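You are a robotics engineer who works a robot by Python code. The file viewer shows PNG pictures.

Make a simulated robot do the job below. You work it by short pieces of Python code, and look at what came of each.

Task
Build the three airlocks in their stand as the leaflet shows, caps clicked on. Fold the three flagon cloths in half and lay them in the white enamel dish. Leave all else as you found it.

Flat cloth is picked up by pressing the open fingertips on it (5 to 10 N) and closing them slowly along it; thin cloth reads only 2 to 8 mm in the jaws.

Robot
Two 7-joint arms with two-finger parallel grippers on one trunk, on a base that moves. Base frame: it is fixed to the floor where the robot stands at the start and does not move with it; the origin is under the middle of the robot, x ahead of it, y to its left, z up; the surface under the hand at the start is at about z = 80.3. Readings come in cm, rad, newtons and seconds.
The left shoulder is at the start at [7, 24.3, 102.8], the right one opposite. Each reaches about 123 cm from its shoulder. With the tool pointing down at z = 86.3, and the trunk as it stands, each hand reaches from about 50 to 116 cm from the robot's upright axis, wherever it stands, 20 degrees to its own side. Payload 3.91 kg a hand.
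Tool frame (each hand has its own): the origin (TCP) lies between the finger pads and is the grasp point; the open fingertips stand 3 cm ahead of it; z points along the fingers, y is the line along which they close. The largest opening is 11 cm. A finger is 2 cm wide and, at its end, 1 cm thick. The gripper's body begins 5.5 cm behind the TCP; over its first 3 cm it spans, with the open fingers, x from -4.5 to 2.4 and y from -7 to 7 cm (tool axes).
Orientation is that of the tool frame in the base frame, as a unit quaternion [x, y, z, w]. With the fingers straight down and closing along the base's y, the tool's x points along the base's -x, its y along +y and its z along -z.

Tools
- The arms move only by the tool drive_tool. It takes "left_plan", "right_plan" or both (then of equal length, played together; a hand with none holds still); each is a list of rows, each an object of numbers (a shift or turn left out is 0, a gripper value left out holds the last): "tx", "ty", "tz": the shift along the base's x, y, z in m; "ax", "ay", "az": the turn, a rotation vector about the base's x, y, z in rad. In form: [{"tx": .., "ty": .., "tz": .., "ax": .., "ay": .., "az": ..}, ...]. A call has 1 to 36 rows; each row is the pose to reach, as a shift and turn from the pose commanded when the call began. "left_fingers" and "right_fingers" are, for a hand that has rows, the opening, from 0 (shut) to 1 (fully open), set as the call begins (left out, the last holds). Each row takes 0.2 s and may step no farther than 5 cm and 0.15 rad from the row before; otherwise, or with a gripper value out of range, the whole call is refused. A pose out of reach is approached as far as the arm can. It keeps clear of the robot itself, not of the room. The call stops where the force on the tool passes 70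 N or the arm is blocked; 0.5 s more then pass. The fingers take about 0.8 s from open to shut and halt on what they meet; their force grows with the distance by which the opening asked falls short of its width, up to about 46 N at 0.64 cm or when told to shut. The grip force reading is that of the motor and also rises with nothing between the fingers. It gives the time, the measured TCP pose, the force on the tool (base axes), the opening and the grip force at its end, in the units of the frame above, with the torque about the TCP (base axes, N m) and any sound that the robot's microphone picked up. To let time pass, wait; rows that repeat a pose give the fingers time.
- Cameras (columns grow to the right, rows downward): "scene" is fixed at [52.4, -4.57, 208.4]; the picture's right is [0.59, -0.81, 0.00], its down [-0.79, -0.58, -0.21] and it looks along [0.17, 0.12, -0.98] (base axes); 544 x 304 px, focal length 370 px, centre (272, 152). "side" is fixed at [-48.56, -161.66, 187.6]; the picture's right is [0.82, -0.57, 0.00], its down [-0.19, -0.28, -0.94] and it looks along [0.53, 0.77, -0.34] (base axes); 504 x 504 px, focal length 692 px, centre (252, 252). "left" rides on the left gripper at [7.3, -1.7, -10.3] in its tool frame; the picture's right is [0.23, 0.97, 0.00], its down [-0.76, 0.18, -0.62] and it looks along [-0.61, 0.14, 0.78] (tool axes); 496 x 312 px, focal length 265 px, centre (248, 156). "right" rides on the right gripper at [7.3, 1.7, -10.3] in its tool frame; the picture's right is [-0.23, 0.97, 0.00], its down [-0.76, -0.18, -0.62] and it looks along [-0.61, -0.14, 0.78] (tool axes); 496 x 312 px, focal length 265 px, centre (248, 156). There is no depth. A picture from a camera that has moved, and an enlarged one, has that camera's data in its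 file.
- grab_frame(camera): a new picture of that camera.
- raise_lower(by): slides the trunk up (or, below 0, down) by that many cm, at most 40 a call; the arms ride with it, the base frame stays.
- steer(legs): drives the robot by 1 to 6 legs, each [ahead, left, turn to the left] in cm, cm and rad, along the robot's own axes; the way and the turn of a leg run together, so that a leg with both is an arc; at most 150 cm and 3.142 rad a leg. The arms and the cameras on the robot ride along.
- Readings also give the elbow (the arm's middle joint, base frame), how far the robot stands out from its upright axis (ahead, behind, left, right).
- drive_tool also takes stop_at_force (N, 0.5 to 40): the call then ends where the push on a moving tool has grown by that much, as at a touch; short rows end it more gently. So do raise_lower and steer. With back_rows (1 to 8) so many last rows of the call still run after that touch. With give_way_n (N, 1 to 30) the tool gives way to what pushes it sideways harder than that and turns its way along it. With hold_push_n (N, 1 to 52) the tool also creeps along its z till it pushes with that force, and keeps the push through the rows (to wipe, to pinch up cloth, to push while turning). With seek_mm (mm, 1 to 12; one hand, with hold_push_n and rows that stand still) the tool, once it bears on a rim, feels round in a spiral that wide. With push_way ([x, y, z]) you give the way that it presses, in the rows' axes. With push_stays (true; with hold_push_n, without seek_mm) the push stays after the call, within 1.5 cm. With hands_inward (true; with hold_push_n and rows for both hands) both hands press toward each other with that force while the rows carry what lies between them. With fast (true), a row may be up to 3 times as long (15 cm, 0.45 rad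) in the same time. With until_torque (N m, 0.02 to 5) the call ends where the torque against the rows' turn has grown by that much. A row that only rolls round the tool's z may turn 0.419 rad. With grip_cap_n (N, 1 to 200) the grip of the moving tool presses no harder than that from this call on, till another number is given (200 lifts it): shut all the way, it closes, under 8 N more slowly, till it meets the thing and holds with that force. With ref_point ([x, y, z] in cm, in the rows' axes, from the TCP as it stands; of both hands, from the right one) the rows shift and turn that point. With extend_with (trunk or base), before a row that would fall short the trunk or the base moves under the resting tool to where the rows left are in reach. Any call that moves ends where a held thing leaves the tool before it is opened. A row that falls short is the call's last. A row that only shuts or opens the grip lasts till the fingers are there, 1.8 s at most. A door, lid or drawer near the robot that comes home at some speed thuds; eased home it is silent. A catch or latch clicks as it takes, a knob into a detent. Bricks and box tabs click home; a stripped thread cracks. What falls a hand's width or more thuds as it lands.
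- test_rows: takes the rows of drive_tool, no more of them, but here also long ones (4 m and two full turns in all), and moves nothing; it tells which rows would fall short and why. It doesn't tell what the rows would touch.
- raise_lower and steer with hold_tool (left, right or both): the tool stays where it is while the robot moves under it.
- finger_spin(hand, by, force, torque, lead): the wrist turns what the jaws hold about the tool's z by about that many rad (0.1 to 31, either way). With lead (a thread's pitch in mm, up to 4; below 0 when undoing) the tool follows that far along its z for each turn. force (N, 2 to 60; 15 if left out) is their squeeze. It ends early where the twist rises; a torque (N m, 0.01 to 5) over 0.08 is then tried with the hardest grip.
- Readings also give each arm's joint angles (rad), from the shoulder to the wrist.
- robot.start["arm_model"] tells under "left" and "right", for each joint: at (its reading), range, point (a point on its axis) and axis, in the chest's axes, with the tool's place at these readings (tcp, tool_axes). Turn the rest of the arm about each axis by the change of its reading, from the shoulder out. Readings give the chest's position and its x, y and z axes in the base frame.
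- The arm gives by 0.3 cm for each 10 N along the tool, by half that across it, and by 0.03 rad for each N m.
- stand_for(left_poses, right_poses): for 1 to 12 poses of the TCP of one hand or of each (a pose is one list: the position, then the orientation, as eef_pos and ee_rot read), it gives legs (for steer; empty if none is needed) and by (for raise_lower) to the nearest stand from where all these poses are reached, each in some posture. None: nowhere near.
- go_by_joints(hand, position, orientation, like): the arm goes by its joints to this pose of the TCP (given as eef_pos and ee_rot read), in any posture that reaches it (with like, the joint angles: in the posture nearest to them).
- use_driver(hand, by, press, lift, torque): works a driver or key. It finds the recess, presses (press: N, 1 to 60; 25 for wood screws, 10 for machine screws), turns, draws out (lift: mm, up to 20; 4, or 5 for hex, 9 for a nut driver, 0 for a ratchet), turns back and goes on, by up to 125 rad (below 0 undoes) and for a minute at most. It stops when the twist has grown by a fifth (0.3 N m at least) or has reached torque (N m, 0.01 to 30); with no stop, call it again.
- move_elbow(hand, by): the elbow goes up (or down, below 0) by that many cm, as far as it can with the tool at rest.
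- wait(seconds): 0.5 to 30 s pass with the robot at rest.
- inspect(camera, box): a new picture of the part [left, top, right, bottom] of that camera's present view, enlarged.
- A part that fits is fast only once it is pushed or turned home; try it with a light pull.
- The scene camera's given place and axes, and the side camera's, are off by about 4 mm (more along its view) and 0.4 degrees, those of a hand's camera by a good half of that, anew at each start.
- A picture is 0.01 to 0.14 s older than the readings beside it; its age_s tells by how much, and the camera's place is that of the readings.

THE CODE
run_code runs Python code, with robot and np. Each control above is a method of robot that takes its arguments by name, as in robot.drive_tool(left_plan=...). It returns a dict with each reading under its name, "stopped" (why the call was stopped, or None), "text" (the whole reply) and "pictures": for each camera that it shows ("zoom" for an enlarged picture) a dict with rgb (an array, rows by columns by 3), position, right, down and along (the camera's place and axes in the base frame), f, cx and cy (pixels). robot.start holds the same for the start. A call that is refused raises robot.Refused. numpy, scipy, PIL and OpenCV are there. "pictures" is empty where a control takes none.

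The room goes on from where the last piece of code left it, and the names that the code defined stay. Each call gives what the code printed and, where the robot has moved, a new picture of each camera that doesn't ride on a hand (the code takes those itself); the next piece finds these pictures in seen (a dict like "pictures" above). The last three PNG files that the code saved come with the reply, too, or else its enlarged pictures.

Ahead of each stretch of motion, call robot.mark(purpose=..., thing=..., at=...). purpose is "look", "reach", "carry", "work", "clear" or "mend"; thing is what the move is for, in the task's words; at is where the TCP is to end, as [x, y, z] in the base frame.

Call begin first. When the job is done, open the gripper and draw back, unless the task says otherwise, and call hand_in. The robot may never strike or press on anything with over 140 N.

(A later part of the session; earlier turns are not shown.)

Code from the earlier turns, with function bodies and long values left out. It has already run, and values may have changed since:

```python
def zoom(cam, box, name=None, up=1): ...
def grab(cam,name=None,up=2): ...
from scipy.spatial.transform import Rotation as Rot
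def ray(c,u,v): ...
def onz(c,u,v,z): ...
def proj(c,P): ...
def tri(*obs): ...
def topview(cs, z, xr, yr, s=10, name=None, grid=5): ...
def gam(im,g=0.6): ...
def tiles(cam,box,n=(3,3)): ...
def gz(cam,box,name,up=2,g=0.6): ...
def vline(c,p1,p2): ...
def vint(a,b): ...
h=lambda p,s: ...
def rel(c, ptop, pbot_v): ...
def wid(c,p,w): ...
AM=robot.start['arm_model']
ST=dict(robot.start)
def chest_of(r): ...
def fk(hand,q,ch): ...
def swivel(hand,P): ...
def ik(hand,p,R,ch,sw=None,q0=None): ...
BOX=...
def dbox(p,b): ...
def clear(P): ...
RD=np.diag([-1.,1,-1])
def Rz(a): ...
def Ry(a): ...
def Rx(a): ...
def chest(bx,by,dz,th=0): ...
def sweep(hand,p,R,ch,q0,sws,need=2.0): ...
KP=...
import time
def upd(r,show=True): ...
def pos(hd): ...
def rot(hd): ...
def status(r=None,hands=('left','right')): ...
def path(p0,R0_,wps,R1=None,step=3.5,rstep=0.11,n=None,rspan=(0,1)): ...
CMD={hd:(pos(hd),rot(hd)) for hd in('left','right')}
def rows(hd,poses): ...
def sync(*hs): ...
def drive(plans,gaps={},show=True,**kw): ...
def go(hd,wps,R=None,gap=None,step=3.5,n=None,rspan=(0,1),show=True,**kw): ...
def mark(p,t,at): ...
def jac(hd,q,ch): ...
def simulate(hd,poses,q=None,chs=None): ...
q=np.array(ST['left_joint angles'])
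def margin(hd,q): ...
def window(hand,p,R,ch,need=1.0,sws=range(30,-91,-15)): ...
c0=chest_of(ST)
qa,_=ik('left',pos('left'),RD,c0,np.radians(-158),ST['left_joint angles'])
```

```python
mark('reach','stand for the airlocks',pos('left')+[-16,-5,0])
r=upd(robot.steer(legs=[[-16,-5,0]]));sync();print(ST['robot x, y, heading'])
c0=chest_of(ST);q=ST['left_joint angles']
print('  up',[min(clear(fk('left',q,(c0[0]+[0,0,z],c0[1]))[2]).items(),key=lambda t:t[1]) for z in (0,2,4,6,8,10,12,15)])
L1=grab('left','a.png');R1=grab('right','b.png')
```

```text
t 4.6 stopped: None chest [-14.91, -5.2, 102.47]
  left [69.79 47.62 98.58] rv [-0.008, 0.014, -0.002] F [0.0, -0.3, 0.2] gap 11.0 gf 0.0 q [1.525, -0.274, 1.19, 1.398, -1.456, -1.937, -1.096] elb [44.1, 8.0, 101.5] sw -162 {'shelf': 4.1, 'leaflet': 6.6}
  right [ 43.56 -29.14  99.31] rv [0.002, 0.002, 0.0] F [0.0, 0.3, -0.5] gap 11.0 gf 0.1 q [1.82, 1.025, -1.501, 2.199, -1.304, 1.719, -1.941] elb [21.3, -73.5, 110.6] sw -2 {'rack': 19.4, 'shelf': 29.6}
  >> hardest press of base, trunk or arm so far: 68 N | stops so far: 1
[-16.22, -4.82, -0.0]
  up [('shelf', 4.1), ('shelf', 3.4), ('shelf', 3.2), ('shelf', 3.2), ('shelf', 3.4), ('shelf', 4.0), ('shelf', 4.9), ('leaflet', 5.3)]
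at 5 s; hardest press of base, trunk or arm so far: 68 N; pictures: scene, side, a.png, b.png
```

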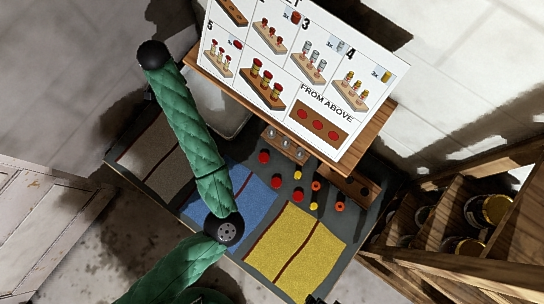

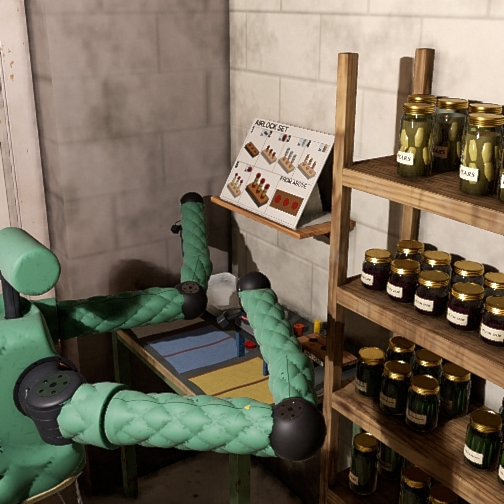

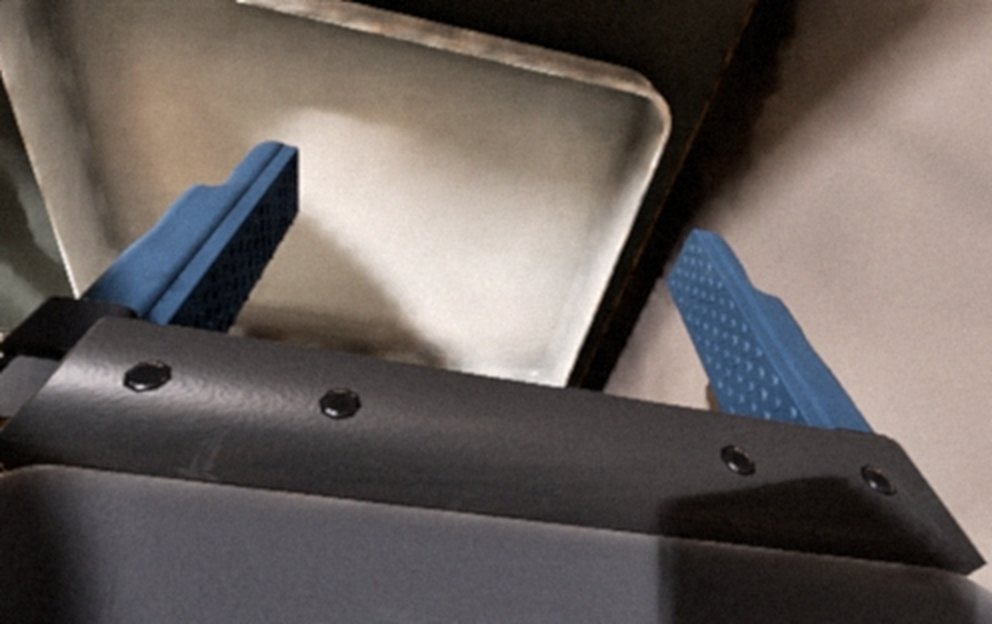

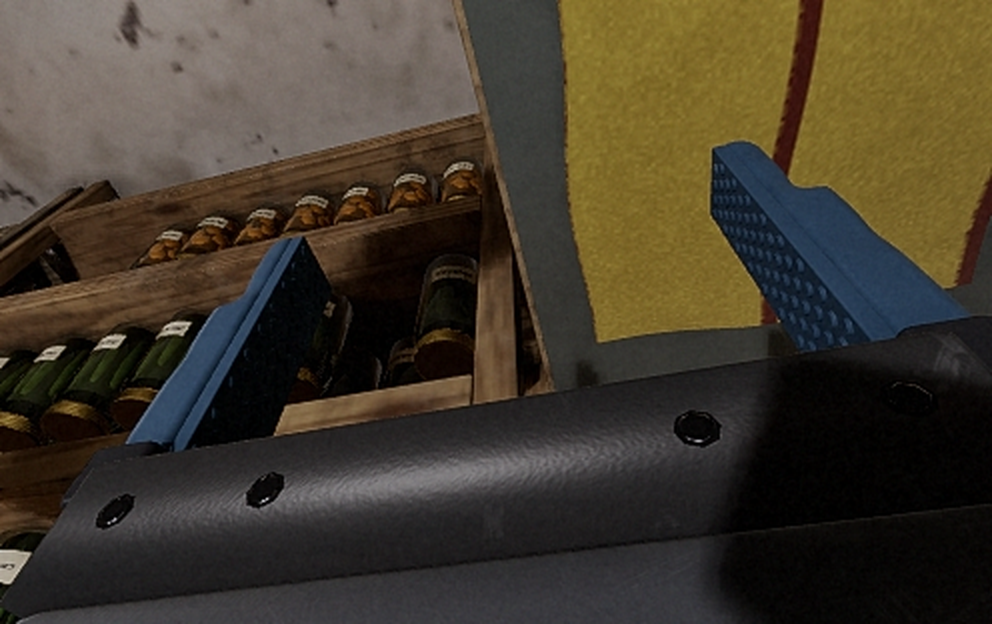

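```python
Z13=gz('side',[275,295,359,379],'a.png',2,0.7)
mark('reach','stand for the airlocks',pos('left')+[0,0,12])
r=upd(robot.raise_lower(by=12));sync()
c0=chest_of(ST);qa=np.array(ST['left_joint angles'])
def jpath(hd,qa,qb,ch):
    pa=fk(hd,qa,ch)[0];pb=fk(hd,qb,ch)[0];u=(pb-pa)/np.linalg.norm(pb-pa);dev=0;cl={};T=[]
    for s in np.linspace(0,1,21):
        t,R,P=fk(hd,qa+(qb-qa)*s,ch);T.append(t)
        w=t-pa;dev=max(dev,np.linalg.norm(w-np.clip(w@u,0,np.linalg.norm(pb-pa))*u))
        c=clear(P)
        H=np.array([t+R@np.array(v) for v in([0,6.5,3],[0,-6.5,3],[-4.5,7,-6],[-4.5,-7,-6],[9,0,-10])])
        for k in c: cl[k]=min(cl.get(k,99),c[k],round(float(dbox(H,BOX[k]).min()),1))
    T=np.array(T);return round(dev,1),round(min(pa[2],pb[2])-T[:,2].min(),1),sorted(cl.items(),key=lambda t:t[1])[:3],T[::5]
def tilt(a,yaw=0): return Rz(np.radians(yaw))@Ry(-np.radians(a))@RD
print(tilt(30)[:,2])
for pm,tl in (([66,24,112],30),([66,20,114],35),([66,26,116],30)):
    qm,e=ik('left',np.array(pm,float),tilt(tl),c0,np.radians(-90),[1.1,0,0,1.4,0,-1.7,-0.3]);print(pm,qm,e,margin('left',qm),jpath('left',qa,qm,c0))
    qb,e=ik('left',np.array([64,-4,99.]),RD,c0,np.radians(-15),[1.3,.3,-1.2,1.4,1.4,-1.7,0.6]);print('   ',qb,e,margin('left',qb),jpath('left',qm,qb,c0))
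print(jpath('left',qa,qb,c0))
```

```text
t 6.7 stopped: None chest [-14.77, -5.22, 114.73]
  left [ 69.76  47.61 110.49] rv [-0.008, 0.014, -0.002] F [-0.5, 0.2, -0.5] gap 11.0 gf 0.0 q [1.517, -0.274, 1.185, 1.403, -1.449, -1.939, -1.098] elb [44.0, 7.9, 113.3] sw -161 {'shelf': 4.9, 'leaflet': 5.2}
  right [ 43.58 -29.15 111.18] rv [0.002, 0.004, 0.0] F [-0.2, 0.0, -0.1] gap 11.0 gf 0.0 q [1.819, 1.026, -1.504, 2.204, -1.307, 1.714, -1.939] elb [21.2, -73.6, 122.7] sw -2 {'rack': 19.5, 'shelf': 30.7}
  >> hardest press of base, trunk or arm so far: 68 N | stops so far: 1
[ 0.5   0.   -0.87]
[66, 24, 112] [ 0.86  0.44 -0.22  1.94  0.59 -2.01  0.41] 3.6546483087147275 (0.0, 6) (np.float64(17.1), np.float64(0.0), [('shelf', 0.0), ('leaflet', 0.0), ('wallL', 0.0)], array([[ 69.79,  47.58, 110.48],
       [ 68.58,  56.23, 118.41],
       [ 68.98,  53.86, 126.19],
       [ 70.49,  40.9 , 125.29],
       [ 67.28,  24.42, 110.91]]))
    [ 1.41  0.45 -1.27  1.67  1.43 -1.8   1.18] 6.369923050134733e-14 (0.21, 6) (np.float64(5.9), np.float64(0.0), [('table', 1.6), ('shelf', 2.8), ('leaflet', 4.5)], array([[ 67.28,  24.42, 110.91],
       [ 68.19,  12.2 , 110.48],
       [ 67.18,   2.98, 107.84],
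       [ 65.47,  -2.46, 103.67],
       [ 64.  ,  -4.  ,  99.  ]]))
[66, 20, 114] [ 0.86 -0.28  0.21  1.97 -0.39 -2.01 -0.36] 4.091896655610441 (0.0, 6) (np.float64(2.4), np.float64(0.0), [('table', -1.3), ('shelf', 0.0), ('leaflet', 0.8)], array([[ 69.79,  47.58, 110.48],
       [ 69.41,  46.6 , 111.41],
       [ 69.71,  41.61, 112.95],
       [ 69.66,  32.4 , 113.71],
       [ 67.6 ,  19.66, 112.71]]))
    [ 1.41  0.45 -1.27  1.67  1.43 -1.8   1.18] 6.369923050134733e-14 (0.21, 6) (np.float64(24.0), np.float64(-0.0), [('table', -1.3), ('shelf', 0.0), ('leaflet', 0.0)], array([[ 67.6 ,  19.66, 112.71],
       [ 69.43,   3.5 , 124.95],
       [ 67.37,  -9.54, 123.08],
       [ 65.57, -12.33, 111.72],
       [ 64.  ,  -4.  ,  99.  ]]))
[66, 26, 116] [ 0.94  0.52 -0.26  1.91  0.7  -2.01  0.46] 3.5938315061919646 (0.0, 6) (np.float64(21.5), np.float64(0.0), [('shelf', 0.0), ('leaflet', 0.0), ('wallL', 0.0)], array([[ 69.79,  47.58, 110.48],
       [ 68.51,  57.16, 120.56],
       [ 68.51,  54.98, 130.18],
       [ 69.93,  42.01, 129.97],
       [ 67.21,  26.49, 115.06]]))
    [ 1.41  0.45 -1.27  1.67  1.43 -1.8   1.18] 6.369923050134733e-14 (0.21, 6) (np.float64(5.4), np.float64(0.0), [('shelf', 1.4), ('leaflet', 2.9), ('table', 4.7)], array([[ 67.21,  26.49, 115.06],
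       [ 68.29,  14.59, 113.03],
       [ 67.49,   5.14, 109.33],
       [ 65.78,  -1.15, 104.41],
       [ 64.  ,  -4.  ,  99.  ]]))
(np.float64(48.1), np.float64(0.0), [('shelf', 0.0), ('leaflet', 0.0), ('wallL', 3.5)], array([[ 69.79,  47.58, 110.48],
       [ 73.17,  46.99, 140.2 ],
       [ 74.36,  24.18, 153.88],
       [ 74.22,  -0.5 , 135.56],
       [ 64.  ,  -4.  ,  99.  ]]))
at 7 s; hardest press of base, trunk or arm so far: 68 N; pictures: scene, side, a.png
```

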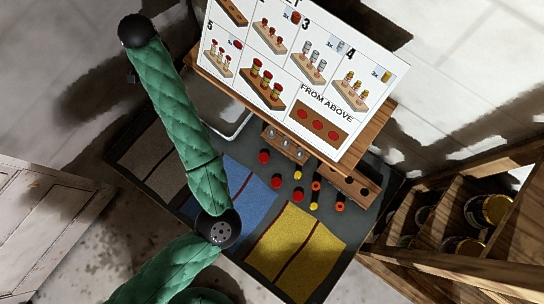

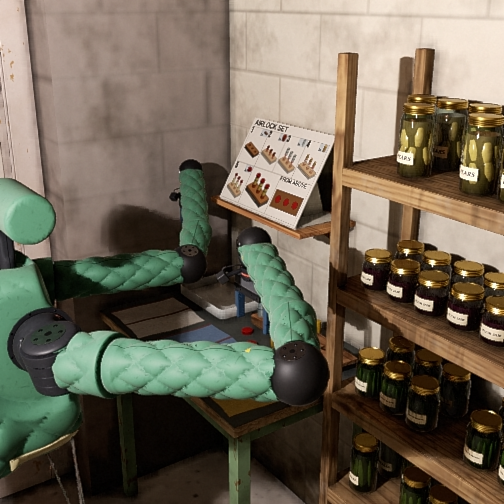

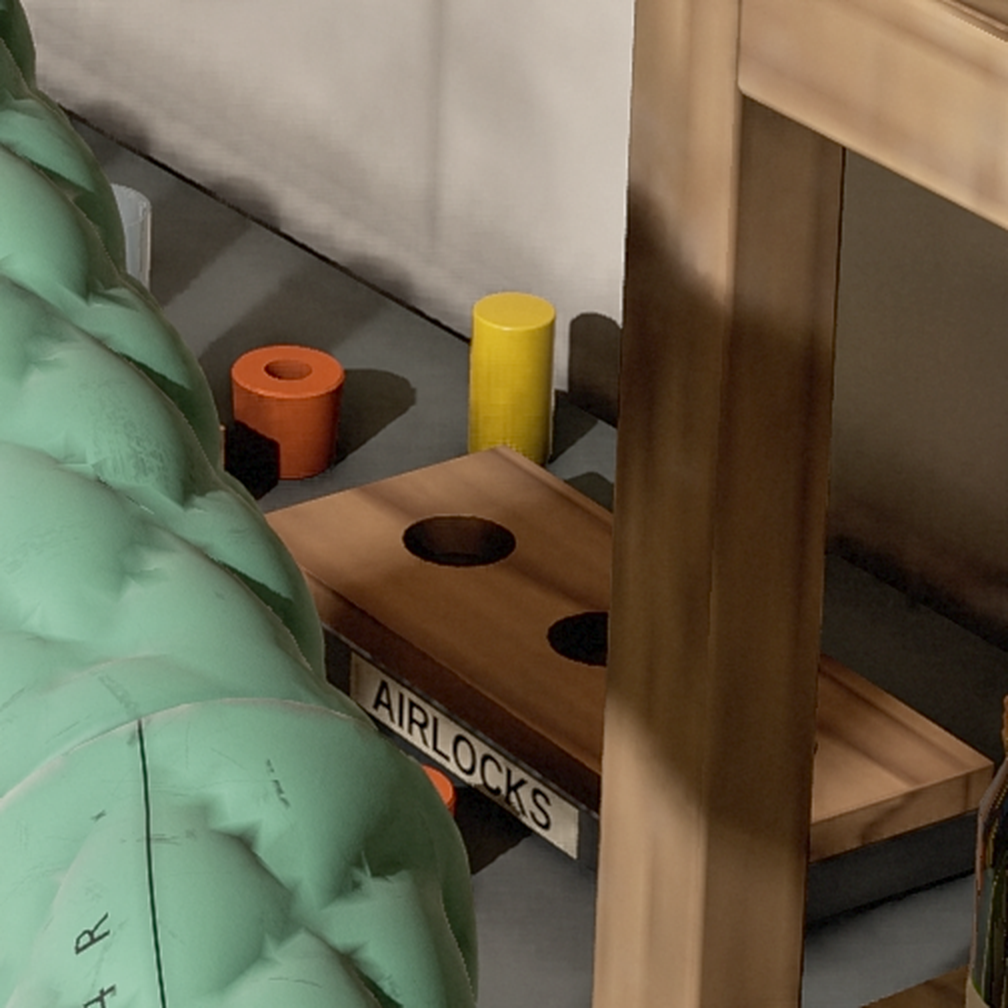

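```python
from scipy.optimize import minimize
print('floatC',onz(Z13,513/2,311/2,84.7+1.55),'bungC',onz(Z13,288/2,370/2,83.15+1.55))
HP=np.array([[0,6.5,3],[0,-6.5,3],[-4.5,7,-6],[-4.5,-7,-6],[2.4,7,-6],[2.4,-7,-6],[9,-2,-10],[0,0,3]])
def seg(hd,qa,qb,ch,n=13):
    out=[fk(hd,qa+(qb-qa)*s,ch) for s in np.linspace(0,1,n)]
    pa,pb=out[0][0],out[-1][0];u=(pb-pa)/np.linalg.norm(pb-pa);dev=0;cl=[]
    for t,R,P in out:
        w=t-pa;dev=max(dev,np.linalg.norm(w-np.clip(w@u,0,np.linalg.norm(pb-pa))*u))
        H=t+HP@R.T;tt=np.linspace(0,1,10)[:,None]
        pts=np.vstack([P[1]+(P[3]-P[1])*tt,P[3]+(P[5]-P[3])*tt,H]);rad=np.r_[np.linspace(6,5.8,10),np.linspace(5.6,4.45,10),np.zeros(len(H))]
        cl.append(min((dbox(pts,b)-rad).min() for b in BOX.values()))
    return dev,min(pa[2],pb[2])-min(o[0][2] for o in out),np.array(cl)
qb,e=ik('left',np.array([61,-6,101.]),RD,c0,np.radians(-3),[1.3,.3,-1.2,1.4,1.4,-1.7,0.6]);print(qb,margin('left',qb))
lo,hi=np.array(AM['left']['range']).T
def cost(qm):
    d1,s1,c1=seg('left',qa,qm,c0);d2,s2,c2=seg('left',qm,qb,c0)
    cl=np.r_[c1[1:],c2]
    m=np.minimum(qm-lo,hi-qm)
    return np.sum(np.maximum(6-cl,0)**2)+max(d1-12,0)**2+max(d2-12,0)**2+max(s1-2,0)**2+max(s2-2,0)**2+300*np.sum(np.maximum(0.31-m,0)**2)+0.5*np.sum((qm-(qa+qb)/2)**2)
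res=minimize(cost,[1.0,-0.05,0,1.85,0,-1.7,0],method='Nelder-Mead',options=dict(maxfev=900,initial_simplex=np.vstack([[1.0,-0.05,0,1.85,0,-1.7,0],np.array([1.0,-0.05,0,1.85,0,-1.7,0])+0.15*np.eye(7)])))
qm=res.x;print(res.fun,qm,margin('left',qm));t,R,P=fk('left',qm,c0);print(t,R[:,2],P[3],P[5],np.degrees(swivel('left',P)))
print(seg('left',qa,qm,c0),jpath('left',qa,qm,c0));print(seg('left',qm,qb,c0),jpath('left',qm,qb,c0))
```

```text
floatC [89.16 -0.61 86.25] bungC [83.64  2.5  84.7 ]
[ 1.59  0.47 -1.48  1.73  1.59 -1.66  1.26] (0.35, 6)
98.89436209220543 [ 1.51  0.02 -0.06  1.83  0.29 -1.9  -1.79] (0.11, 6)
[ 57.98  11.41 161.21] [ 0.96 -0.24 -0.15] [ 45.39  20.29 115.22] [ 39.3   17.13 164.81] -84.93903613767097
(np.float64(17.6105345054439), np.float64(0.0), array([ 4.24,  3.34,  4.45,  4.85,  5.3 ,  6.12,  4.99,  4.97,  5.86,
        7.78,  9.85, 11.78, 13.37])) (np.float64(17.6), np.float64(0.0), [('shelf', 3.1), ('wallL', 4.6), ('leaflet', 4.7)], array([[ 69.79,  47.58, 110.48],
       [ 70.66,  49.17, 128.11],
       [ 68.67,  43.27, 145.75],
       [ 64.11,  29.63, 158.29],
       [ 57.98,  11.41, 161.21]]))
(np.float64(17.617059304276584), np.float64(0.0), array([13.37, 13.4 , 13.49, 12.37,  9.69,  7.56,  7.13,  6.56,  5.71,
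        3.99,  3.91,  7.57,  7.56])) (np.float64(17.6), np.float64(0.0), [('shelf', 3.7), ('leaflet', 5.2), ('wallL', 14.4)], array([[ 57.98,  11.41, 161.21],
       [ 58.58,  -3.99, 154.69],
       [ 60.65, -13.09, 139.74],
       [ 62.29, -13.56, 120.39],
       [ 61.  ,  -6.  , 101.  ]]))
at 7 s; hardest press of base, trunk or arm so far: 68 N; pictures: none, as the robot has not moved
```

```python
for up in (12,18,24,30):
    ch=(c0[0]+[0,0,up],c0[1])
    for pb_,tl,sw in (([62,12,100],20,-60),([62,0,100],15,-45),([62,20,100],25,-80),([58,10,98],0,-30)):
        q,e=ik('left',np.array(pb_,float),tilt(tl),ch,np.radians(sw),[0.9,.3,-.6,1.6,0.8,-1.7,0.6])
        d,s,cl=seg('left',qa,q,ch)
        print(up+12,pb_,tl,sw,round(e,2),q,margin('left',q),'dev %.1f sink %.1f'%(d,s),cl.min().round(1),cl.argmin())
KP['flC']=[89,-1,85.5]
for cfg in [(-8,-5,24),(-8,-5,30),(-4,-3,30),(-4,-3,36)]:
    ch=chest(*cfg);print(cfg,{k:window('left',p,RD,ch) for k,p in KP.items()})
```

```text
24 [62, 12, 100] 20 -60 0.15 [ 0.62  0.36 -0.44  1.97  0.48 -2.01  0.59] (0.0, 6) dev 10.3 sink 0.0 0.0 3
24 [62, 0, 100] 15 -45 0.0 [ 0.84  0.38 -0.79  1.87  0.71 -1.97  0.93] (0.04, 6) dev 24.3 sink 0.0 0.0 6
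24 [62, 20, 100] 25 -80 0.32 [ 0.47  0.16 -0.09  2.01  0.18 -2.01  0.17] (0.0, 6) dev 5.7 sink 0.0 0.3 9
24 [58, 10, 98] 0 -30 0.0 [ 0.95  0.64 -0.93  1.89  1.14 -1.91  1.02] (0.09, 6) dev 28.3 sink 0.0 0.0 2
30 [62, 12, 100] 20 -60 0.0 [ 0.54  0.35 -0.44  1.94  0.42 -1.92  0.56] (0.08, 6) dev 8.9 sink 0.0 0.0 3
30 [62, 0, 100] 15 -45 0.0 [ 0.78  0.38 -0.81  1.85  0.65 -1.89  0.91] (0.12, 6) dev 23.0 sink 0.0 0.0 6
30 [62, 20, 100] 25 -80 0.0 [ 0.39  0.15 -0.09  1.98  0.15 -1.91  0.15] (0.09, 6) dev 6.8 sink 0.0 0.0 8
30 [58, 10, 98] 0 -30 0.0 [ 0.87  0.63 -0.95  1.87  1.07 -1.85  0.98] (0.16, 6) dev 26.0 sink 0.0 0.0 2
36 [62, 12, 100] 20 -60 0.0 [ 0.47  0.35 -0.45  1.9   0.38 -1.82  0.54] (0.18, 6) dev 8.7 sink 0.0 0.0 3
36 [62, 0, 100] 15 -45 0.0 [ 0.71  0.39 -0.83  1.81  0.6  -1.8   0.89] (0.2, 6) dev 22.0 sink 0.0 0.0 6
36 [62, 20, 100] 25 -80 0.0 [ 0.32  0.14 -0.09  1.94  0.14 -1.8   0.14] (0.21, 6) dev 8.3 sink 0.0 0.0 8
36 [58, 10, 98] 0 -30 0.0 [ 0.81  0.63 -0.97  1.83  1.   -1.78  0.95] (0.22, 6) dev 24.4 sink 0.0 0.0 2
42 [62, 12, 100] 20 -60 0.0 [ 0.41  0.35 -0.46  1.85  0.34 -1.72  0.53] (0.29, 6) dev 9.4 sink 0.0 0.0 3
42 [62, 0, 100] 15 -45 0.0 [ 0.66  0.39 -0.86  1.76  0.55 -1.71  0.87] (0.29, 6) dev 21.5 sink 0.0 0.0 6
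42 [62, 20, 100] 25 -80 0.0 [ 0.26  0.14 -0.09  1.89  0.12 -1.69  0.13] (0.32, 6) dev 9.7 sink 0.0 0.0 8
42 [58, 10, 98] 0 -30 0.0 [ 0.75  0.61 -0.99  1.77  0.94 -1.71  0.91] (0.3, 6) dev 23.5 sink 0.0 0.0 2
(-8, -5, 24) {'h3hi': 'ssss666..', 'h3lo': 'sOOOO6662', 'h1hi': 'ssso66...', 'body1': 'ssoO66...', 'bungB': 'OOOOO66..', 'bungC': 'sOOOO6666', 'cap1': 'OOOO66...', 'flC': 'soooo6666'}
(-8, -5, 30) {'h3hi': 'sssso6662', 'h3lo': 'soOOOO622', 'h1hi': 'sssso666.', 'body1': 'ssso666..', 'bungB': 'OOOOO6666', 'bungC': 'sOOOOO666', 'cap1': 'OOOOO666.', 'flC': 'ssoooo666'}
(-4, -3, 30) {'h3hi': 'sssso6666', 'h3lo': 'ssOOOO662', 'h1hi': 'ssss666..', 'body1': 'ssso66...', 'bungB': 'OOOOO6666', 'bungC': 'soOOO6666', 'cap1': 'OOooO66..', 'flC': 'ssoooo666'}
(-4, -3, 36) {'h3hi': 'sssss6662', 'h3lo': 'ssoOOO222', 'h1hi': 'sssso6666', 'body1': 'sssoO66..', 'bungB': 'OOOOOO666', 'bungC': 'ssOOOO666', 'cap1': 'OOoOO6666', 'flC': 'ssooooo62'}
at 7 s; hardest press of base, trunk or arm so far: 68 N; pictures: none, as the robot has not moved
```

```python
qb,e=ik('left',np.array([61,-8,107.]),RD,c0,np.radians(0),[1.5,.3,-1.4,1.6,1.4,-1.7,1.0]);print(qb,margin('left',qb))
qb,e=ik('left',np.array([61,-8,107.]),RD,c0,np.radians(8),qb);print(qb,margin('left',qb))
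def cost(qm):
    d1,s1,c1=seg('left',qa,qm,c0);d2,s2,c2=seg('left',qm,qb,c0)
    cl=np.r_[c1[1:],c2];t=fk('left',qm,c0)[0]
    m=np.minimum(qm-lo,hi-qm)
    return 2*np.sum(np.maximum(5.5-cl,0)**2)+3*max(d1-16,0)**2+3*max(d2-16,0)**2+max(s1-2,0)**2+max(s2-2,0)**2+3000*np.sum(np.maximum(0.36-m,0)**2)+3*np.sum((qm-(qa+qb)/2)[[0,1,2,4,6]]**2)+0.3*(t[2]-130)
x0=np.array([1.2,-0.0,-0.05,1.95,0.1,-1.64,0])
res=minimize(cost,x0,method='Nelder-Mead',options=dict(maxfev=1200,initial_simplex=np.vstack([x0,x0+0.12*np.eye(7)])))
qm=res.x;print(res.fun,qm,margin('left',qm));t,R,P=fk('left',qm,c0);print(t,R[:,2],P[3],P[5],np.degrees(swivel('left',P)))
print(seg('left',qa,qm,c0),jpath('left',qa,qm,c0));print(seg('left',qm,qb,c0),jpath('left',qm,qb,c0))
```

```text
[ 1.69  0.43 -1.51  1.69  1.69 -1.67  1.27] (0.34, 6)
[ 1.81  0.43 -1.65  1.69  1.77 -1.56  1.25] (0.45, 6)
44.75528206477031 [ 1.92  0.2  -0.1   1.19  0.86 -1.66  1.02] (0.35, 6)
[ 61.62  18.31 184.51] [ 0.79 -0.59 -0.14] [ 39.72  29.57 136.64] [ 45.27  29.44 186.39] -87.44157711768493
(np.float64(17.02853070966373), np.float64(0.0), array([ 4.24,  4.41,  3.92,  4.21,  3.86,  5.33,  9.71, 12.82, 16.4 ,
       20.13, 22.45, 24.67, 25.23])) (np.float64(17.1), np.float64(0.0), [('shelf', 3.7), ('wallL', 3.9), ('leaflet', 4.5)], array([[ 69.79,  47.58, 110.48],
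       [ 75.95,  48.84, 136.53],
       [ 74.41,  42.41, 161.17],
       [ 68.3 ,  30.6 , 177.76],
       [ 61.62,  18.31, 184.51]]))
(np.float64(16.744812951105118), np.float64(0.0), array([25.23, 24.66, 24.09, 20.6 , 15.65, 10.09,  5.45,  5.02,  5.2 ,
        4.96,  5.14,  4.76,  8.49])) (np.float64(16.8), np.float64(0.0), [('shelf', 4.6), ('leaflet', 5.0), ('rack', 13.4)], array([[ 61.62,  18.31, 184.51],
       [ 62.5 ,   3.05, 174.9 ],
       [ 64.92,  -8.47, 156.53],
       [ 65.49, -12.5 , 132.26],
       [ 61.  ,  -8.  , 107.  ]]))
at 7 s; hardest press of base, trunk or arm so far: 68 N; pictures: none, as the robot has not moved
```

```python
sol={}
for up in (8,18,24):
    ch=(c0[0]+[0,0,up],c0[1])
    def cost(qm):
        d1,s1,c1=seg('left',qa,qm,ch);t,R,P=fk('left',qm,ch)
        m=np.minimum(qm-lo,hi-qm);sw=np.degrees(swivel('left',P))
        return 3*np.sum(np.maximum(5.5-c1[1:],0)**2)+3*max(d1-15,0)**2+max(s1-2,0)**2+3000*np.sum(np.maximum(0.33-m,0)**2)+0.1*max(-65-sw,0)**2+0.3*np.linalg.norm(t-[62,-8,102])+4*Rot.from_matrix(R@RD.T).magnitude()
    x0=np.array([0.7,0.3,-0.4,2.0,0.4,-1.66,0.4])
    res=minimize(cost,x0,method='Nelder-Mead',options=dict(maxfev=1000,initial_simplex=np.vstack([x0,x0+0.12*np.eye(7)])))
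    qm=res.x;sol[up]=qm;t,R,P=fk('left',qm,ch);print(up,round(res.fun,1),qm,margin('left',qm),t,R[:,2],P[3],P[5],np.degrees(swivel('left',P)).round())
    print(seg('left',qa,qm,ch),jpath('left',qa,qm,ch)[3].round().tolist())
```

```text
8 144.9 [ 0.09  0.05 -0.05  2.19  1.26 -1.69 -0.81] (0.32, 6) [41.54 -0.39 92.84] [ 0.07 -0.93 -0.37] [-0.02 21.64 69.37] [40.21 18.45 98.99] -87.0
(np.float64(11.445038065680123), np.float64(0.0), array([3.63, 4.3 , 3.62, 3.8 , 4.44, 5.34, 2.61, 2.95, 3.7 , 4.71, 5.8 ,
       6.92, 7.95])) [[70.0, 48.0, 118.0], [71.0, 50.0, 111.0], [72.0, 41.0, 107.0], [64.0, 21.0, 99.0], [42.0, -0.0, 93.0]]
18 40.3 [ 1.45  0.05 -0.39  1.19 -0.78 -1.68  1.53] (0.33, 6) [ 83.56  21.48 166.62] [ 0.57  0.81 -0.15] [ 45.3   20.62 129.9 ] [ 72.85   4.87 168.62] -66.0
(np.float64(15.128593467009894), np.float64(0.0), array([ 4.64,  4.56,  4.42,  4.51,  5.4 ,  8.79, 10.74, 10.87,  9.74,
        8.68,  7.64,  6.59,  5.5 ])) [[70.0, 48.0, 128.0], [73.0, 49.0, 146.0], [76.0, 44.0, 160.0], [79.0, 33.0, 168.0], [84.0, 21.0, 167.0]]
24 32.3 [ 1.53  0.01 -0.36  1.22 -0.58 -1.68  0.57] (0.33, 6) [ 82.49  15.69 179.12] [ 0.73  0.65 -0.21] [ 45.37  18.54 140.21] [ 67.77   2.68 182.09] -66.0
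(np.float64(15.14570795897311), np.float64(0.0), array([ 4.64,  5.23,  5.  ,  5.65,  7.19,  9.54, 12.58, 11.86, 10.62,
        9.4 ,  8.15,  6.84,  5.44])) [[70.0, 48.0, 134.0], [74.0, 48.0, 153.0], [76.0, 41.0, 169.0], [79.0, 29.0, 179.0], [82.0, 16.0, 179.0]]
at 7 s; hardest press of base, trunk or arm so far: 68 N; pictures: none, as the robot has not moved
```

```python
rng=np.random.default_rng(0)
for up in (12,18,24):
    ch=(c0[0]+[0,0,up],c0[1]);cand=[]
    for i in range(140):
        p=np.array([rng.uniform(45,64),rng.uniform(0,25),rng.uniform(100,135)]);tl=rng.uniform(15,65);sw=rng.uniform(-85,-55);yw=rng.uniform(-30,10)
        q,e=ik('left',p,tilt(tl,yw),ch,np.radians(sw),[0.6,.3,-.4,2.0,0.4,-1.6,0.4])
        if e>0.05 or margin('left',q)[0]<0.3: continue
        d,s,cl=seg('left',qa,q,ch)
        if d<17 and s<4: cand.append((round(cl[1:].min(),1),p,round(tl),round(yw),round(sw),round(d,1),q))
    cand.sort(key=lambda c:-c[0]);print(up,len(cand))
    for c in cand[:5]: print('  ',c)
```

```text
12 7
   (np.float64(0.0), array([ 61.74,  12.77, 112.05]), 65, -23, -76, np.float64(9.8), array([ 0.42,  0.22, -0.12,  2.19,  0.45, -1.41,  0.  ]))
   (np.float64(0.0), array([ 61.35,   6.18, 104.94]), 49, -23, -64, np.float64(10.6), array([ 0.49,  0.33, -0.38,  2.13,  0.44, -1.55,  0.23]))
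   (np.float64(0.0), array([ 59.14,  21.3 , 104.86]), 50, 9, -60, np.float64(14.6), array([ 0.41,  0.44, -0.29,  2.22,  0.12, -1.68,  0.57]))
   (np.float64(0.0), array([ 62.04,  14.58, 101.41]), 51, 3, -68, np.float64(10.3), array([ 0.39,  0.29, -0.31,  2.14,  0.05, -1.58,  0.44]))
   (np.float64(0.0), array([ 58.23,   8.2 , 106.14]), 49, -17, -74, np.float64(7.5), array([ 0.41,  0.19, -0.26,  2.22,  0.28, -1.68,  0.16]))
18 15
   (np.float64(0.0), array([ 62.24,  18.82, 117.35]), 57, -3, -85, np.float64(7.7), array([ 0.44,  0.08, -0.03,  2.2 ,  0.1 , -1.62,  0.05]))
   (np.float64(0.0), array([ 56.94,   6.28, 107.34]), 46, -23, -70, np.float64(8.2), array([ 0.36,  0.25, -0.31,  2.2 ,  0.35, -1.61,  0.15]))
   (np.float64(0.0), array([ 58.79,  14.08, 102.46]), 57, -14, -72, np.float64(11.9), array([ 0.19,  0.26, -0.18,  2.18,  0.26, -1.29,  0.11]))
   (np.float64(0.0), array([ 61.31,  11.43, 104.42]), 58, -25, -61, np.float64(13.3), array([ 0.31,  0.42, -0.31,  2.12,  0.47, -1.21,  0.14]))
   (np.float64(0.0), array([ 60.22,   6.1 , 102.14]), 45, -28, -81, np.float64(6.2), array([ 0.31,  0.1 , -0.19,  2.08,  0.35, -1.57, -0.12]))
24 20
   (np.float64(0.3), array([ 60.73,  17.67, 109.12]), 41, 4, -85, np.float64(8.0), array([ 0.31,  0.07, -0.09,  2.11, -0.02, -1.69,  0.16]))
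   (np.float64(0.0), array([ 56.44,   9.53, 100.32]), 37, 10, -77, np.float64(7.2), array([ 0.22,  0.15, -0.35,  2.09, -0.12, -1.67,  0.5 ]))
   (np.float64(0.0), array([ 61.17,  10.76, 111.91]), 60, 9, -82, np.float64(7.5), array([ 0.26,  0.06, -0.27,  2.14, -0.28, -1.4 ,  0.37]))
   (np.float64(0.0), array([ 55.91,   2.76, 109.07]), 55, 7, -74, np.float64(7.4), array([ 0.28,  0.15, -0.51,  2.18, -0.29, -1.56,  0.58]))
   (np.float64(0.0), array([ 63.84,  13.74, 103.46]), 58, -5, -72, np.float64(10.9), array([ 0.22,  0.24, -0.25,  2.03,  0.05, -1.19,  0.29]))
at 7 s; hardest press of base, trunk or arm so far: 68 N; pictures: none, as the robot has not moved
```

```python
t0=time.time()
best={}
for up in (0,10,18):
    ch=(c0[0]+[0,0,up],c0[1]);cand=[];ends=[]
    for pe,tl,sw in (([60,-6,104],15,-5-up),([58,-4,110],30,-20-up),([58,0,112],40,-35-up)):
        q,e=ik('left',np.array(pe,float),tilt(tl),ch,np.radians(sw),[1.2,.4,-1.1,1.8,1.1,-1.6,1.0])
        if e<.05 and margin('left',q)[0]>0.3: ends.append((pe,tl,sw,q))
    for i in range(1500):
        qv=np.array([rng.uniform(0.4,1.5),rng.uniform(-0.08,0.15),rng.uniform(-0.2,0.6),rng.uniform(1.8,2.2),rng.uniform(-0.9,0.2),rng.uniform(-1.69,-1.55),rng.uniform(-.6,.3)])
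        t,R,P=fk('left',qv,ch)
        if t[0]>62 or min(clear(P).values())<4: continue
        d,s,cl=seg('left',qa,qv,ch,9)
        if d>17 or s>4 or cl[1:].min()<3: continue
        for pe,tl,sw,q in ends:
            d2,s2,cl2=seg('left',qv,q,ch,9)
            if d2<17 and s2<4 and cl2.min()>3.5: cand.append((round(t[2]),round(min(cl[1:].min(),cl2.min()),1),t,round(d,1),round(d2,1),qv,pe,tl,sw,q))
        if time.time()-t0>25*(1+(up>0)+(up>10)): break
    cand.sort(key=lambda c:c[0]);print(up,len(ends),len(cand));best[up]=cand
    for c in cand[:5]: print('  ',c)
```

```text
0 1 0
10 0 0
18 0 0
at 7 s; hardest press of base, trunk or arm so far: 68 N; pictures: none, as the robot has not moved
```

```python
for back,side,up in ((-10,-4,0),(-14,-4,0),(-10,-4,8)):
    ch=(c0[0]+[back,side,up],c0[1]);cand=[]
    for i in range(260):
        p=np.array([rng.uniform(52,68)+back,rng.uniform(-5,22),rng.uniform(97,125)]);tl=rng.uniform(35,70);sw=rng.uniform(-80,-50);yw=rng.uniform(-35,0)
        q,e=ik('left',p,tilt(tl,yw),ch,np.radians(sw),[0.6,.3,-.4,2.0,0.4,-1.6,0.4])
        if e>0.05 or margin('left',q)[0]<0.3: continue
        d,s,cl=seg('left',qa,q,ch)
        if d<16 and s<4: cand.append((round(cl.min(),1),p,round(tl),round(yw),round(sw),round(d,1),q))
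    cand.sort(key=lambda c:-c[0]);print(back,side,up,len(cand))
    for c in cand[:6]: print('  ',c)
```

```text
-10 -4 0 22
   (np.float64(4.1), array([ 56.21,  -2.96, 112.94]), 69, -10, -79, np.float64(12.7), array([ 0.68,  0.  , -0.3 ,  2.1 ,  0.01, -1.54,  0.2 ]))
   (np.float64(3.9), array([51.24, -1.05, 97.1 ]), 56, -29, -76, np.float64(8.4), array([ 0.46,  0.15, -0.26,  2.15,  0.41, -1.53,  0.01]))
   (np.float64(3.5), array([ 50.13,  -0.78, 106.27]), 56, -31, -70, np.float64(14.2), array([ 0.63,  0.22, -0.3 ,  2.18,  0.53, -1.66,  0.14]))
   (np.float64(2.1), array([ 57.65,  12.19, 100.45]), 49, -8, -72, np.float64(9.3), array([ 0.6 ,  0.26, -0.19,  2.04,  0.3 , -1.68,  0.21]))
   (np.float64(1.9), array([57.44,  5.46, 99.84]), 68, -9, -75, np.float64(8.9), array([ 0.48,  0.17, -0.26,  2.09,  0.1 , -1.32,  0.23]))
   (np.float64(1.5), array([ 55.67,  11.33, 109.89]), 59, -6, -70, np.float64(13.2), array([ 0.68,  0.27, -0.22,  2.13,  0.25, -1.68,  0.28]))
-14 -4 0 22
   (np.float64(5.1), array([53.68, -1.35, 97.57]), 59, -23, -79, np.float64(9.2), array([ 0.51,  0.07, -0.25,  2.02,  0.29, -1.44,  0.01]))
   (np.float64(4.9), array([ 51.51,   2.64, 103.41]), 57, -9, -78, np.float64(9.0), array([ 0.58,  0.09, -0.26,  2.11,  0.1 , -1.63,  0.19]))
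   (np.float64(4.3), array([ 51.95,  -0.36, 106.47]), 68, -18, -78, np.float64(10.8), array([ 0.57,  0.09, -0.26,  2.11,  0.22, -1.43,  0.11]))
   (np.float64(4.1), array([ 51.27,   8.37, 104.67]), 59, -4, -79, np.float64(7.2), array([ 0.57,  0.1 , -0.18,  2.13,  0.07, -1.64,  0.18]))
   (np.float64(3.5), array([53.77, 10.87, 98.54]), 53, -34, -79, np.float64(6.9), array([ 0.55,  0.19, -0.04,  1.98,  0.63, -1.61, -0.23]))
   (np.float64(2.9), array([49.68, -2.65, 97.09]), 56, -5, -60, np.float64(15.7), array([ 0.6 ,  0.28, -0.56,  2.1 ,  0.08, -1.58,  0.57]))
-10 -4 8 59
   (np.float64(4.8), array([ 57.21,  -1.51, 120.29]), 70, -12, -77, np.float64(13.4), array([ 0.68,  0.05, -0.3 ,  2.08,  0.08, -1.5 ,  0.2 ]))
   (np.float64(4.8), array([50.36, -2.83, 99.92]), 54, -6, -76, np.float64(7.3), array([ 0.4 ,  0.1 , -0.41,  2.15, -0.06, -1.57,  0.34]))
   (np.float64(4.5), array([ 51.92,  -1.52, 107.85]), 65, -7, -79, np.float64(7.5), array([ 0.45,  0.06, -0.35,  2.18, -0.07, -1.47,  0.26]))
   (np.float64(4.1), array([ 56.91,   7.34, 107.1 ]), 47, -33, -75, np.float64(8.5), array([ 0.6 ,  0.21, -0.14,  1.99,  0.6 , -1.69, -0.12]))
   (np.float64(3.6), array([ 52.25,   4.68, 113.  ]), 59, -17, -77, np.float64(8.9), array([ 0.56,  0.15, -0.2 ,  2.19,  0.29, -1.63,  0.12]))
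   (np.float64(3.3), array([ 57.49,   8.55, 108.27]), 49, -12, -72, np.float64(8.8), array([ 0.61,  0.22, -0.22,  2.03,  0.31, -1.7 ,  0.18]))
at 7 s; hardest press of base, trunk or arm so far: 68 N; pictures: none, as the robot has not moved
```

```python
def fkv(hand,Q,ch):
    m=AM[hand];n=len(Q);R=np.tile(np.eye(3),(n,1,1));t=np.zeros((n,3));P=[]
    for i in range(7):
        p=np.array(m['point'][i]);a=np.array(m['axis'][i]);a=a/np.linalg.norm(a)
        P.append(R@p+t)
        Ri=Rot.from_rotvec(a*(Q[:,i:i+1]-m['at'][i])).as_matrix()
        t=np.einsum('nij,nj->ni',R,p-Ri@p)+t;R=R@Ri
    c,C=ch
    return (R@np.array(m['tcp'])+t)@C.T+c,C@R@np.array(m['tool_axes']).T,np.stack(P,1)@C.T+c
def segv(hd,qa,qb,ch,n=15):
    Q=qa+(qb-qa)*np.linspace(0,1,n)[:,None];T,R,P=fkv(hd,Q,ch)
    pa,pb=T[0],T[-1];L=np.linalg.norm(pb-pa);u=(pb-pa)/L;w=T-pa
    dev=np.linalg.norm(w-np.clip(w@u,0,L)[:,None]*u,axis=1).max()
    H=T[:,None]+np.einsum('nij,kj->nki',R,HP);tt=np.linspace(0,1,12)[None,:,None]
    pts=np.concatenate([P[:,1:2]+(P[:,3:4]-P[:,1:2])*tt,P[:,3:4]+(P[:,5:6]-P[:,3:4])*tt,H],1);rad=np.r_[np.linspace(6,5.8,12),np.linspace(5.6,4.45,12),np.zeros(len(HP))]
    cl=np.min([(dbox(pts,b)-rad).min(1) for b in BOX.values()],0)
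    return dev,min(pa[2],pb[2])-T[:,2].min(),cl,T
from scipy.optimize import differential_evolution
def cost2(x,info=False):
    qv,qe=x[:7],x[7:]
    d1,s1,c1,T1=segv('left',qa,qv,c0);d2,s2,c2,T2=segv('left',qv,qe,c0)
    t,R,P=fkv('left',qe[None],c0);t,R,P=t[0],R[0],P[0]
    cl=np.r_[c1[1:],c2];T=np.vstack([T1,T2]);L=np.linalg.norm(np.diff(T,axis=0),axis=1).sum()
    if info: return d1,s1,d2,s2,cl.round(1),T[::3].round().tolist(),Rot.from_matrix(R@RD.T).as_rotvec(),P[3],np.degrees(swivel('left',P)),fk('left',qv,c0)[2][3]
    return 3*np.sum(np.maximum(4.5-cl,0)**2)+3*max(d1-16,0)**2+3*max(d2-16,0)**2+3*max(s1-3,0)**2+3*max(s2-3,0)**2+0.1*L+0.3*np.linalg.norm(t-[61,-6,104])+12*Rot.from_matrix(R@RD.T).magnitude()+0.3*max(T[:,2].max()-125,0)+2*max(96-T[:,2].min(),0)+max(98-P[3][2],0)
b=[(-0.1,1.6),(-0.09,0.6),(-0.6,0.9),(1.4,2.2),(-1.2,1.2),(-1.7,-1.2),(-1,1),(0.8,1.9),(0.1,0.9),(-1.7,-0.6),(1.3,2.2),(0.5,1.9),(-1.7,-1.3),(0.5,1.6)]
t0=time.time()
res=differential_evolution(cost2,b,maxiter=110,popsize=8,seed=1,tol=1e-3,polish=False,callback=lambda *a,**k: time.time()-t0>70)
print(res.fun,res.x,time.time()-t0);print(cost2(res.x,True))
```

```text
33.791140232561666 [ 1.47 -0.07 -0.25  1.71 -0.79 -1.69  0.96  1.53  0.61 -1.26  1.99  1.46
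 -1.68  1.35] 16.41684341430664
(np.float64(16.006584562700525), np.float64(0.0), np.float64(16.170620669784014), np.float64(0.0), array([ 4.3,  3.9,  3.9,  4.5,  5.4,  4.6,  4.6,  4.5,  4.7,  8.9, 12.1,
       14.5, 15.6, 15.9, 15.9, 14.8, 13.4, 11.4,  9. ,  6.5,  5.2,  4.8,
        4.8,  5.3,  6.4,  7. , 10.4,  9.9,  7.7]), [[70.0, 48.0, 110.0], [69.0, 50.0, 126.0], [67.0, 47.0, 141.0], [65.0, 39.0, 154.0], [62.0, 26.0, 162.0], [61.0, 15.0, 164.0], [63.0, 5.0, 161.0], [65.0, -4.0, 151.0], [65.0, -8.0, 136.0], [60.0, -6.0, 119.0]], array([-0.12, -0.21, -0.01]), array([ 37.69,  47.1 , 114.  ]), np.float64(-11.334544764097101), array([ 45.16,  14.44, 113.17]))
at 7 s; hardest press of base, trunk or arm so far: 68 N; pictures: none, as the robot has not moved
```

```python
qv=res.x[:7]
for pe,sw in (([58,-6,108],3),([57,-6,110],5),([60,-8,107],3)):
    qe,e=ik('left',np.array(pe,float),RD,c0,np.radians(sw),res.x[7:]);d,s,cl,T=segv('left',qv,qe,c0);print(pe,qe,margin('left',qe),d,s,cl.round(1),fk('left',qe,c0)[2][3])
tv,Rv,_=fk('left',qv,c0)
mark('reach','bungs of the airlocks',[58,-6,108])
r=upd(robot.go_by_joints(hand='left',position=tv.tolist(),orientation=Rot.from_matrix(Rv).as_quat().tolist(),like=qv.tolist()));sync()
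print(qv)
```

```text
[58, -6, 108] [ 1.75  0.49 -1.55  1.78  1.74 -1.63  1.3 ] (0.37, 6) 22.24653320329332 0.0 [15.9 15.3 14.1 12.2  9.5  6.4  4.5  4.   4.3  4.8  5.1  5.6  7.2  7.9
 11. ] [ 39.93  41.2  123.82]
[57, -6, 110] [ 1.8   0.49 -1.58  1.79  1.78 -1.62  1.31] (0.38, 6) 22.731541850181557 0.0 [15.9 15.6 14.7 13.1 10.6  7.6  5.4  5.1  5.5  6.   6.5  6.6  8.7  8.9
 11. ] [ 39.34  41.38 126.21]
[60, -8, 107] [ 1.74  0.44 -1.56  1.71  1.72 -1.63  1.28] (0.38, 6) 22.34450554088798 0.0 [15.9 15.  13.7 11.6  8.7  5.3  3.6  3.5  4.2  4.7  3.6  4.5  5.4  6.4
  9.4] [ 41.01  38.89 123.19]
t 16.4 stopped: None chest [-15.1, -5.19, 114.54]
  left [ 60.57  15.14 164.08] rv [-0.114, -1.765, 1.122] F [-0.3, -0.7, 0.0] gap 11.0 gf 0.0 q [2.892, 0.356, -2.41, 1.705, 1.052, -1.424, 2.482] elb [6.5, 35.8, 163.9] sw 57 {'wallL': 25.0, 'leaflet': 27.2}
  right [ 43.53 -29.14 111.32] rv [0.002, 0.002, 0.0] F [-0.2, 0.2, -0.2] gap 11.0 gf 0.1 q [1.82, 1.023, -1.504, 2.197, -1.306, 1.716, -1.944] elb [21.3, -73.5, 122.6] sw -2 {'rack': 19.6, 'shelf': 30.8}
  >> hardest press of base, trunk or arm so far: 68 N | stops so far: 1
[ 1.47 -0.07 -0.25  1.71 -0.79 -1.69  0.96]
at 16 s; hardest press of base, trunk or arm so far: 68 N; pictures: scene, side
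```

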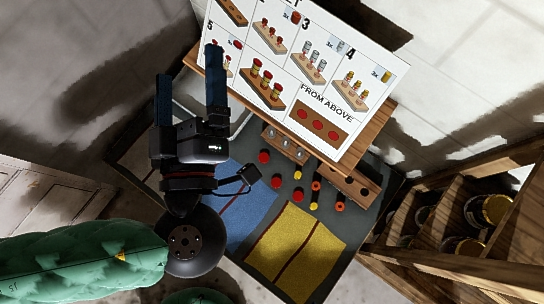

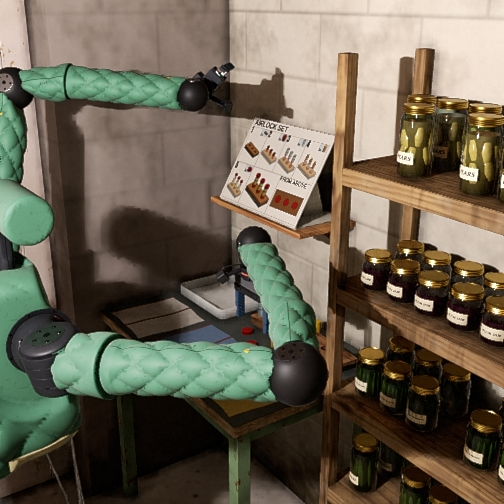

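```python
print(r['text'])
qn=np.array(ST['left_joint angles']);c0=chest_of(ST)
d,s,cl,T=segv('left',qa,qn,c0);print(d,s,cl.round(1),T.round().tolist())
print(fk('left',qn,c0)[0],tv)
for o in sweep('left',pos('left'),rot('left'),c0,qn,range(60,-121,-15)): print(o[0],o[1],o[2],o[3],o[4],margin('left',o[4]))
```

```text
time_s: 16.4
left_eef_pos: [60.57, 15.14, 164.08]
left_ee_rot: [-0.464, 0.5, -0.047, 0.73]
left_wrist_force: [-0.3, -0.7, 0.0]
left_moment: [0.0, 0.0, 0.03]
left_finger_gap: 11.0
left_grip_force: 0.0
left_joint angles: [2.892, 0.356, -2.41, 1.705, 1.052, -1.424, 2.482]
left_elbow: [6.5, 35.8, 163.9]
right_eef_pos: [43.53, -29.14, 111.32]
right_ee_rot: [0.0, 1.0, 0.001, -0.001]
right_wrist_force: [-0.2, 0.2, -0.2]
right_moment: [-0.03, -0.03, 0.0]
right_finger_gap: 11.0
right_grip_force: 0.1
right_joint angles: [1.82, 1.023, -1.504, 2.197, -1.306, 1.716, -1.944]
right_elbow: [21.3, -73.5, 122.6]
trunk travel left (down, up): [-59.0, 35.0]
robot x, y, heading: [-16.2, -4.82, -0.0]
stands out: [82.0, 27.0, 50.0, 77.0]
chest position: [-15.1, -5.19, 114.54]
chest axes: [[1.0, -0.0001, -0.0074], [0.0001, 1.0, 0.0018], [0.0074, -0.0018, 1.0]]
hardest press of base, trunk or arm so far: 68 N
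stops so far: 1
52.65666788504805 0.0 [ 4.2  4.5  6.4 12.2 21.3 29.1 31.7 34.6 33.7 31.8 29.7 23.6 21.6 22.8
 17.9] [[69.0, 48.0, 111.0], [70.0, 49.0, 131.0], [65.0, 47.0, 152.0], [58.0, 42.0, 170.0], [49.0, 32.0, 184.0], [39.0, 21.0, 193.0], [32.0, 8.0, 198.0], [28.0, -4.0, 198.0], [27.0, -14.0, 195.0], [30.0, -20.0, 190.0], [37.0, -22.0, 184.0], [44.0, -19.0, 179.0], [51.0, -11.0, 174.0], [57.0, 2.0, 170.0], [59.0, 16.0, 166.0]]
[ 59.27  16.38 165.76] [ 60.6   15.15 164.08]
60 True leaflet 25.2 [ 2.88  0.31 -2.45  1.7   1.07 -1.41  2.52] (0.08, 1)
45 True wallL 18.4 [ 2.74  0.44 -2.21  1.7   0.91 -1.58  2.41] (0.23, 1)
30 True wallL 12.0 [ 2.55  0.53 -1.94  1.7   0.74 -1.73  2.27] (0.28, 6)
15 True wallL 9.3 [ 2.33  0.57 -1.65  1.7   0.54 -1.85  2.1 ] (0.16, 6)
0 True wallL 9.9 [ 2.11  0.56 -1.35  1.7   0.31 -1.93  1.91] (0.07, 6)
-15 True wallL 12.9 [ 1.91  0.49 -1.06  1.7   0.06 -1.97  1.69] (0.04, 6)
-30 True wallL 18.0 [ 1.74  0.38 -0.81  1.7  -0.19 -1.96  1.47] (0.05, 6)
-45 True shelf 22.2 [ 1.61  0.23 -0.59  1.7  -0.42 -1.9   1.27] (0.11, 6)
-60 True shelf 21.2 [ 1.52  0.07 -0.39  1.7  -0.64 -1.79  1.08] (0.21, 6)
-75 True shelf 21.6 [ 1.47 -0.11 -0.21  1.7  -0.83 -1.66  0.93] (0.29, 2)
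-90 True shelf 23.2 [ 1.44 -0.3  -0.04  1.7  -0.99 -1.5   0.81] (0.1, 2)
-105 False leaflet 23.6 [ 1.44 -0.4   0.06  1.7  -1.07 -1.4   0.75] (0.0, 2)
-120 False leaflet 23.5 [ 1.44 -0.4   0.08  1.7  -1.06 -1.39  0.74] (0.0, 2)
at 16 s; hardest press of base, trunk or arm so far: 68 N; pictures: none, as the robot has not moved
```

```python
pl=path(*CMD['left'],[[58,4,136],[59,-6,107]],RD,rspan=(0,0.9));print(len(pl))
q=qn
for p,R in pl[::3]+pl[-1:]:
    o=sweep('left',p,R,c0,q,range(60,-31,-15));q=o[1][4]
    print(p,[(x[0],x[2][:5],x[3]) for x in o if x[1]],q)
print(robot.test_rows(left_plan=rows('left',pl))['text'])
for o in simulate('left',pl)[::4]: print(o[0],round(o[1]),o[2])
```

```text
27
[ 60.4   14.66 162.95] [(60, 'leafl', 25.5), (45, 'wallL', 18.3), (30, 'wallL', 11.8), (15, 'wallL', 9.0), (0, 'wallL', 9.7), (-15, 'wallL', 12.7), (-30, 'wallL', 17.9)] [ 2.74  0.44 -2.21  1.72  0.94 -1.56  2.4 ]
[ 59.74  12.78 158.44] [(60, 'wallL', 26.4), (45, 'wallL', 17.8), (30, 'wallL', 11.0), (15, 'wallL', 8.1), (0, 'wallL', 8.8)] [ 2.75  0.46 -2.21  1.79  1.05 -1.49  2.33]
[ 58.98  10.32 152.39] [(60, 'wallL', 26.1), (45, 'wallL', 17.2), (30, 'wallL', 10.2), (15, 'wallL', 7.2), (0, 'wallL', 8.0)] [ 2.75  0.48 -2.2   1.86  1.21 -1.39  2.22]
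[ 58.33   7.46 145.15] [(60, 'wallL', 25.6), (45, 'wallL', 16.5), (30, 'wallL', 9.5), (15, 'wallL', 6.7), (0, 'wallL', 7.5)] [ 2.73  0.48 -2.21  1.91  1.4  -1.27  2.07]
[ 58.01   4.44 137.18] [(60, 'wallL', 24.8), (45, 'wallL', 15.9), (30, 'wallL', 9.4), (15, 'wallL', 6.9), (0, 'wallL', 7.4)] [ 2.69  0.47 -2.23  1.93  1.62 -1.16  1.85]
[ 58.02   1.48 129.07] [(60, 'leafl', 21.9), (45, 'wallL', 15.9), (30, 'wallL', 10.2), (15, 'wallL', 7.9), (0, 'wallL', 8.2), (-15, 'wallL', 11.0)] [ 2.61  0.44 -2.24  1.9   1.86 -1.09  1.58]
[ 58.15  -1.21 121.42] [(60, 'leafl', 17.3), (45, 'leafl', 17.3), (30, 'wallL', 12.4), (15, 'wallL', 9.8), (0, 'wallL', 9.7), (-15, 'wallL', 12.2)] [ 2.5   0.4  -2.26  1.85  2.08 -1.09  1.3 ]
[ 58.42  -3.47 114.76] [(60, 'leafl', 12.7), (45, 'leafl', 12.7), (30, 'leafl', 12.7), (15, 'wallL', 12.3), (0, 'wallL', 12.0), (-15, 'leafl', 12.7)] [ 2.39  0.34 -2.27  1.77  2.25 -1.14  1.06]
[ 58.77  -5.18 109.55] [(60, 'leafl', 11.0), (45, 'leafl', 11.0), (30, 'leafl', 11.0), (15, 'leafl', 11.0), (0, 'leafl', 11.0), (-15, 'leafl', 11.0)] [ 2.32  0.31 -2.27  1.75  2.26 -1.12  1.02]
[ 59.  -6. 107.] [(60, 'shelf', 10.4), (45, 'shelf', 10.4), (30, 'shelf', 10.4), (15, 'shelf', 10.4), (0, 'shelf', 10.4), (-15, 'shelf', 10.4)] [ 2.28  0.29 -2.28  1.75  2.24 -1.1   1.04]
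every row is in reach
[ 2.86  0.34 -2.4   1.72  1.07 -1.42  2.48] 57 [  7.55  34.97 163.75]
[ 2.85  0.39 -2.35  1.82  1.19 -1.34  2.35] 54 [  7.74  37.31 162.88]
[ 2.8   0.44 -2.29  1.9   1.38 -1.24  2.14] 50 [  9.76  39.8  161.1 ]
[ 2.68  0.47 -2.22  1.93  1.62 -1.16  1.85] 45 [ 14.66  41.37 158.03]
[ 2.5   0.47 -2.16  1.89  1.87 -1.16  1.52] 39 [ 21.92  41.22 153.26]
[ 2.31  0.44 -2.1   1.8   2.06 -1.24  1.22] 35 [ 29.21  39.26 147.31]
[ 2.19  0.39 -2.1   1.75  2.11 -1.25  1.12] 34 [ 33.52  36.75 143.15]
at 16 s; hardest press of base, trunk or arm so far: 68 N; pictures: scene, side
```

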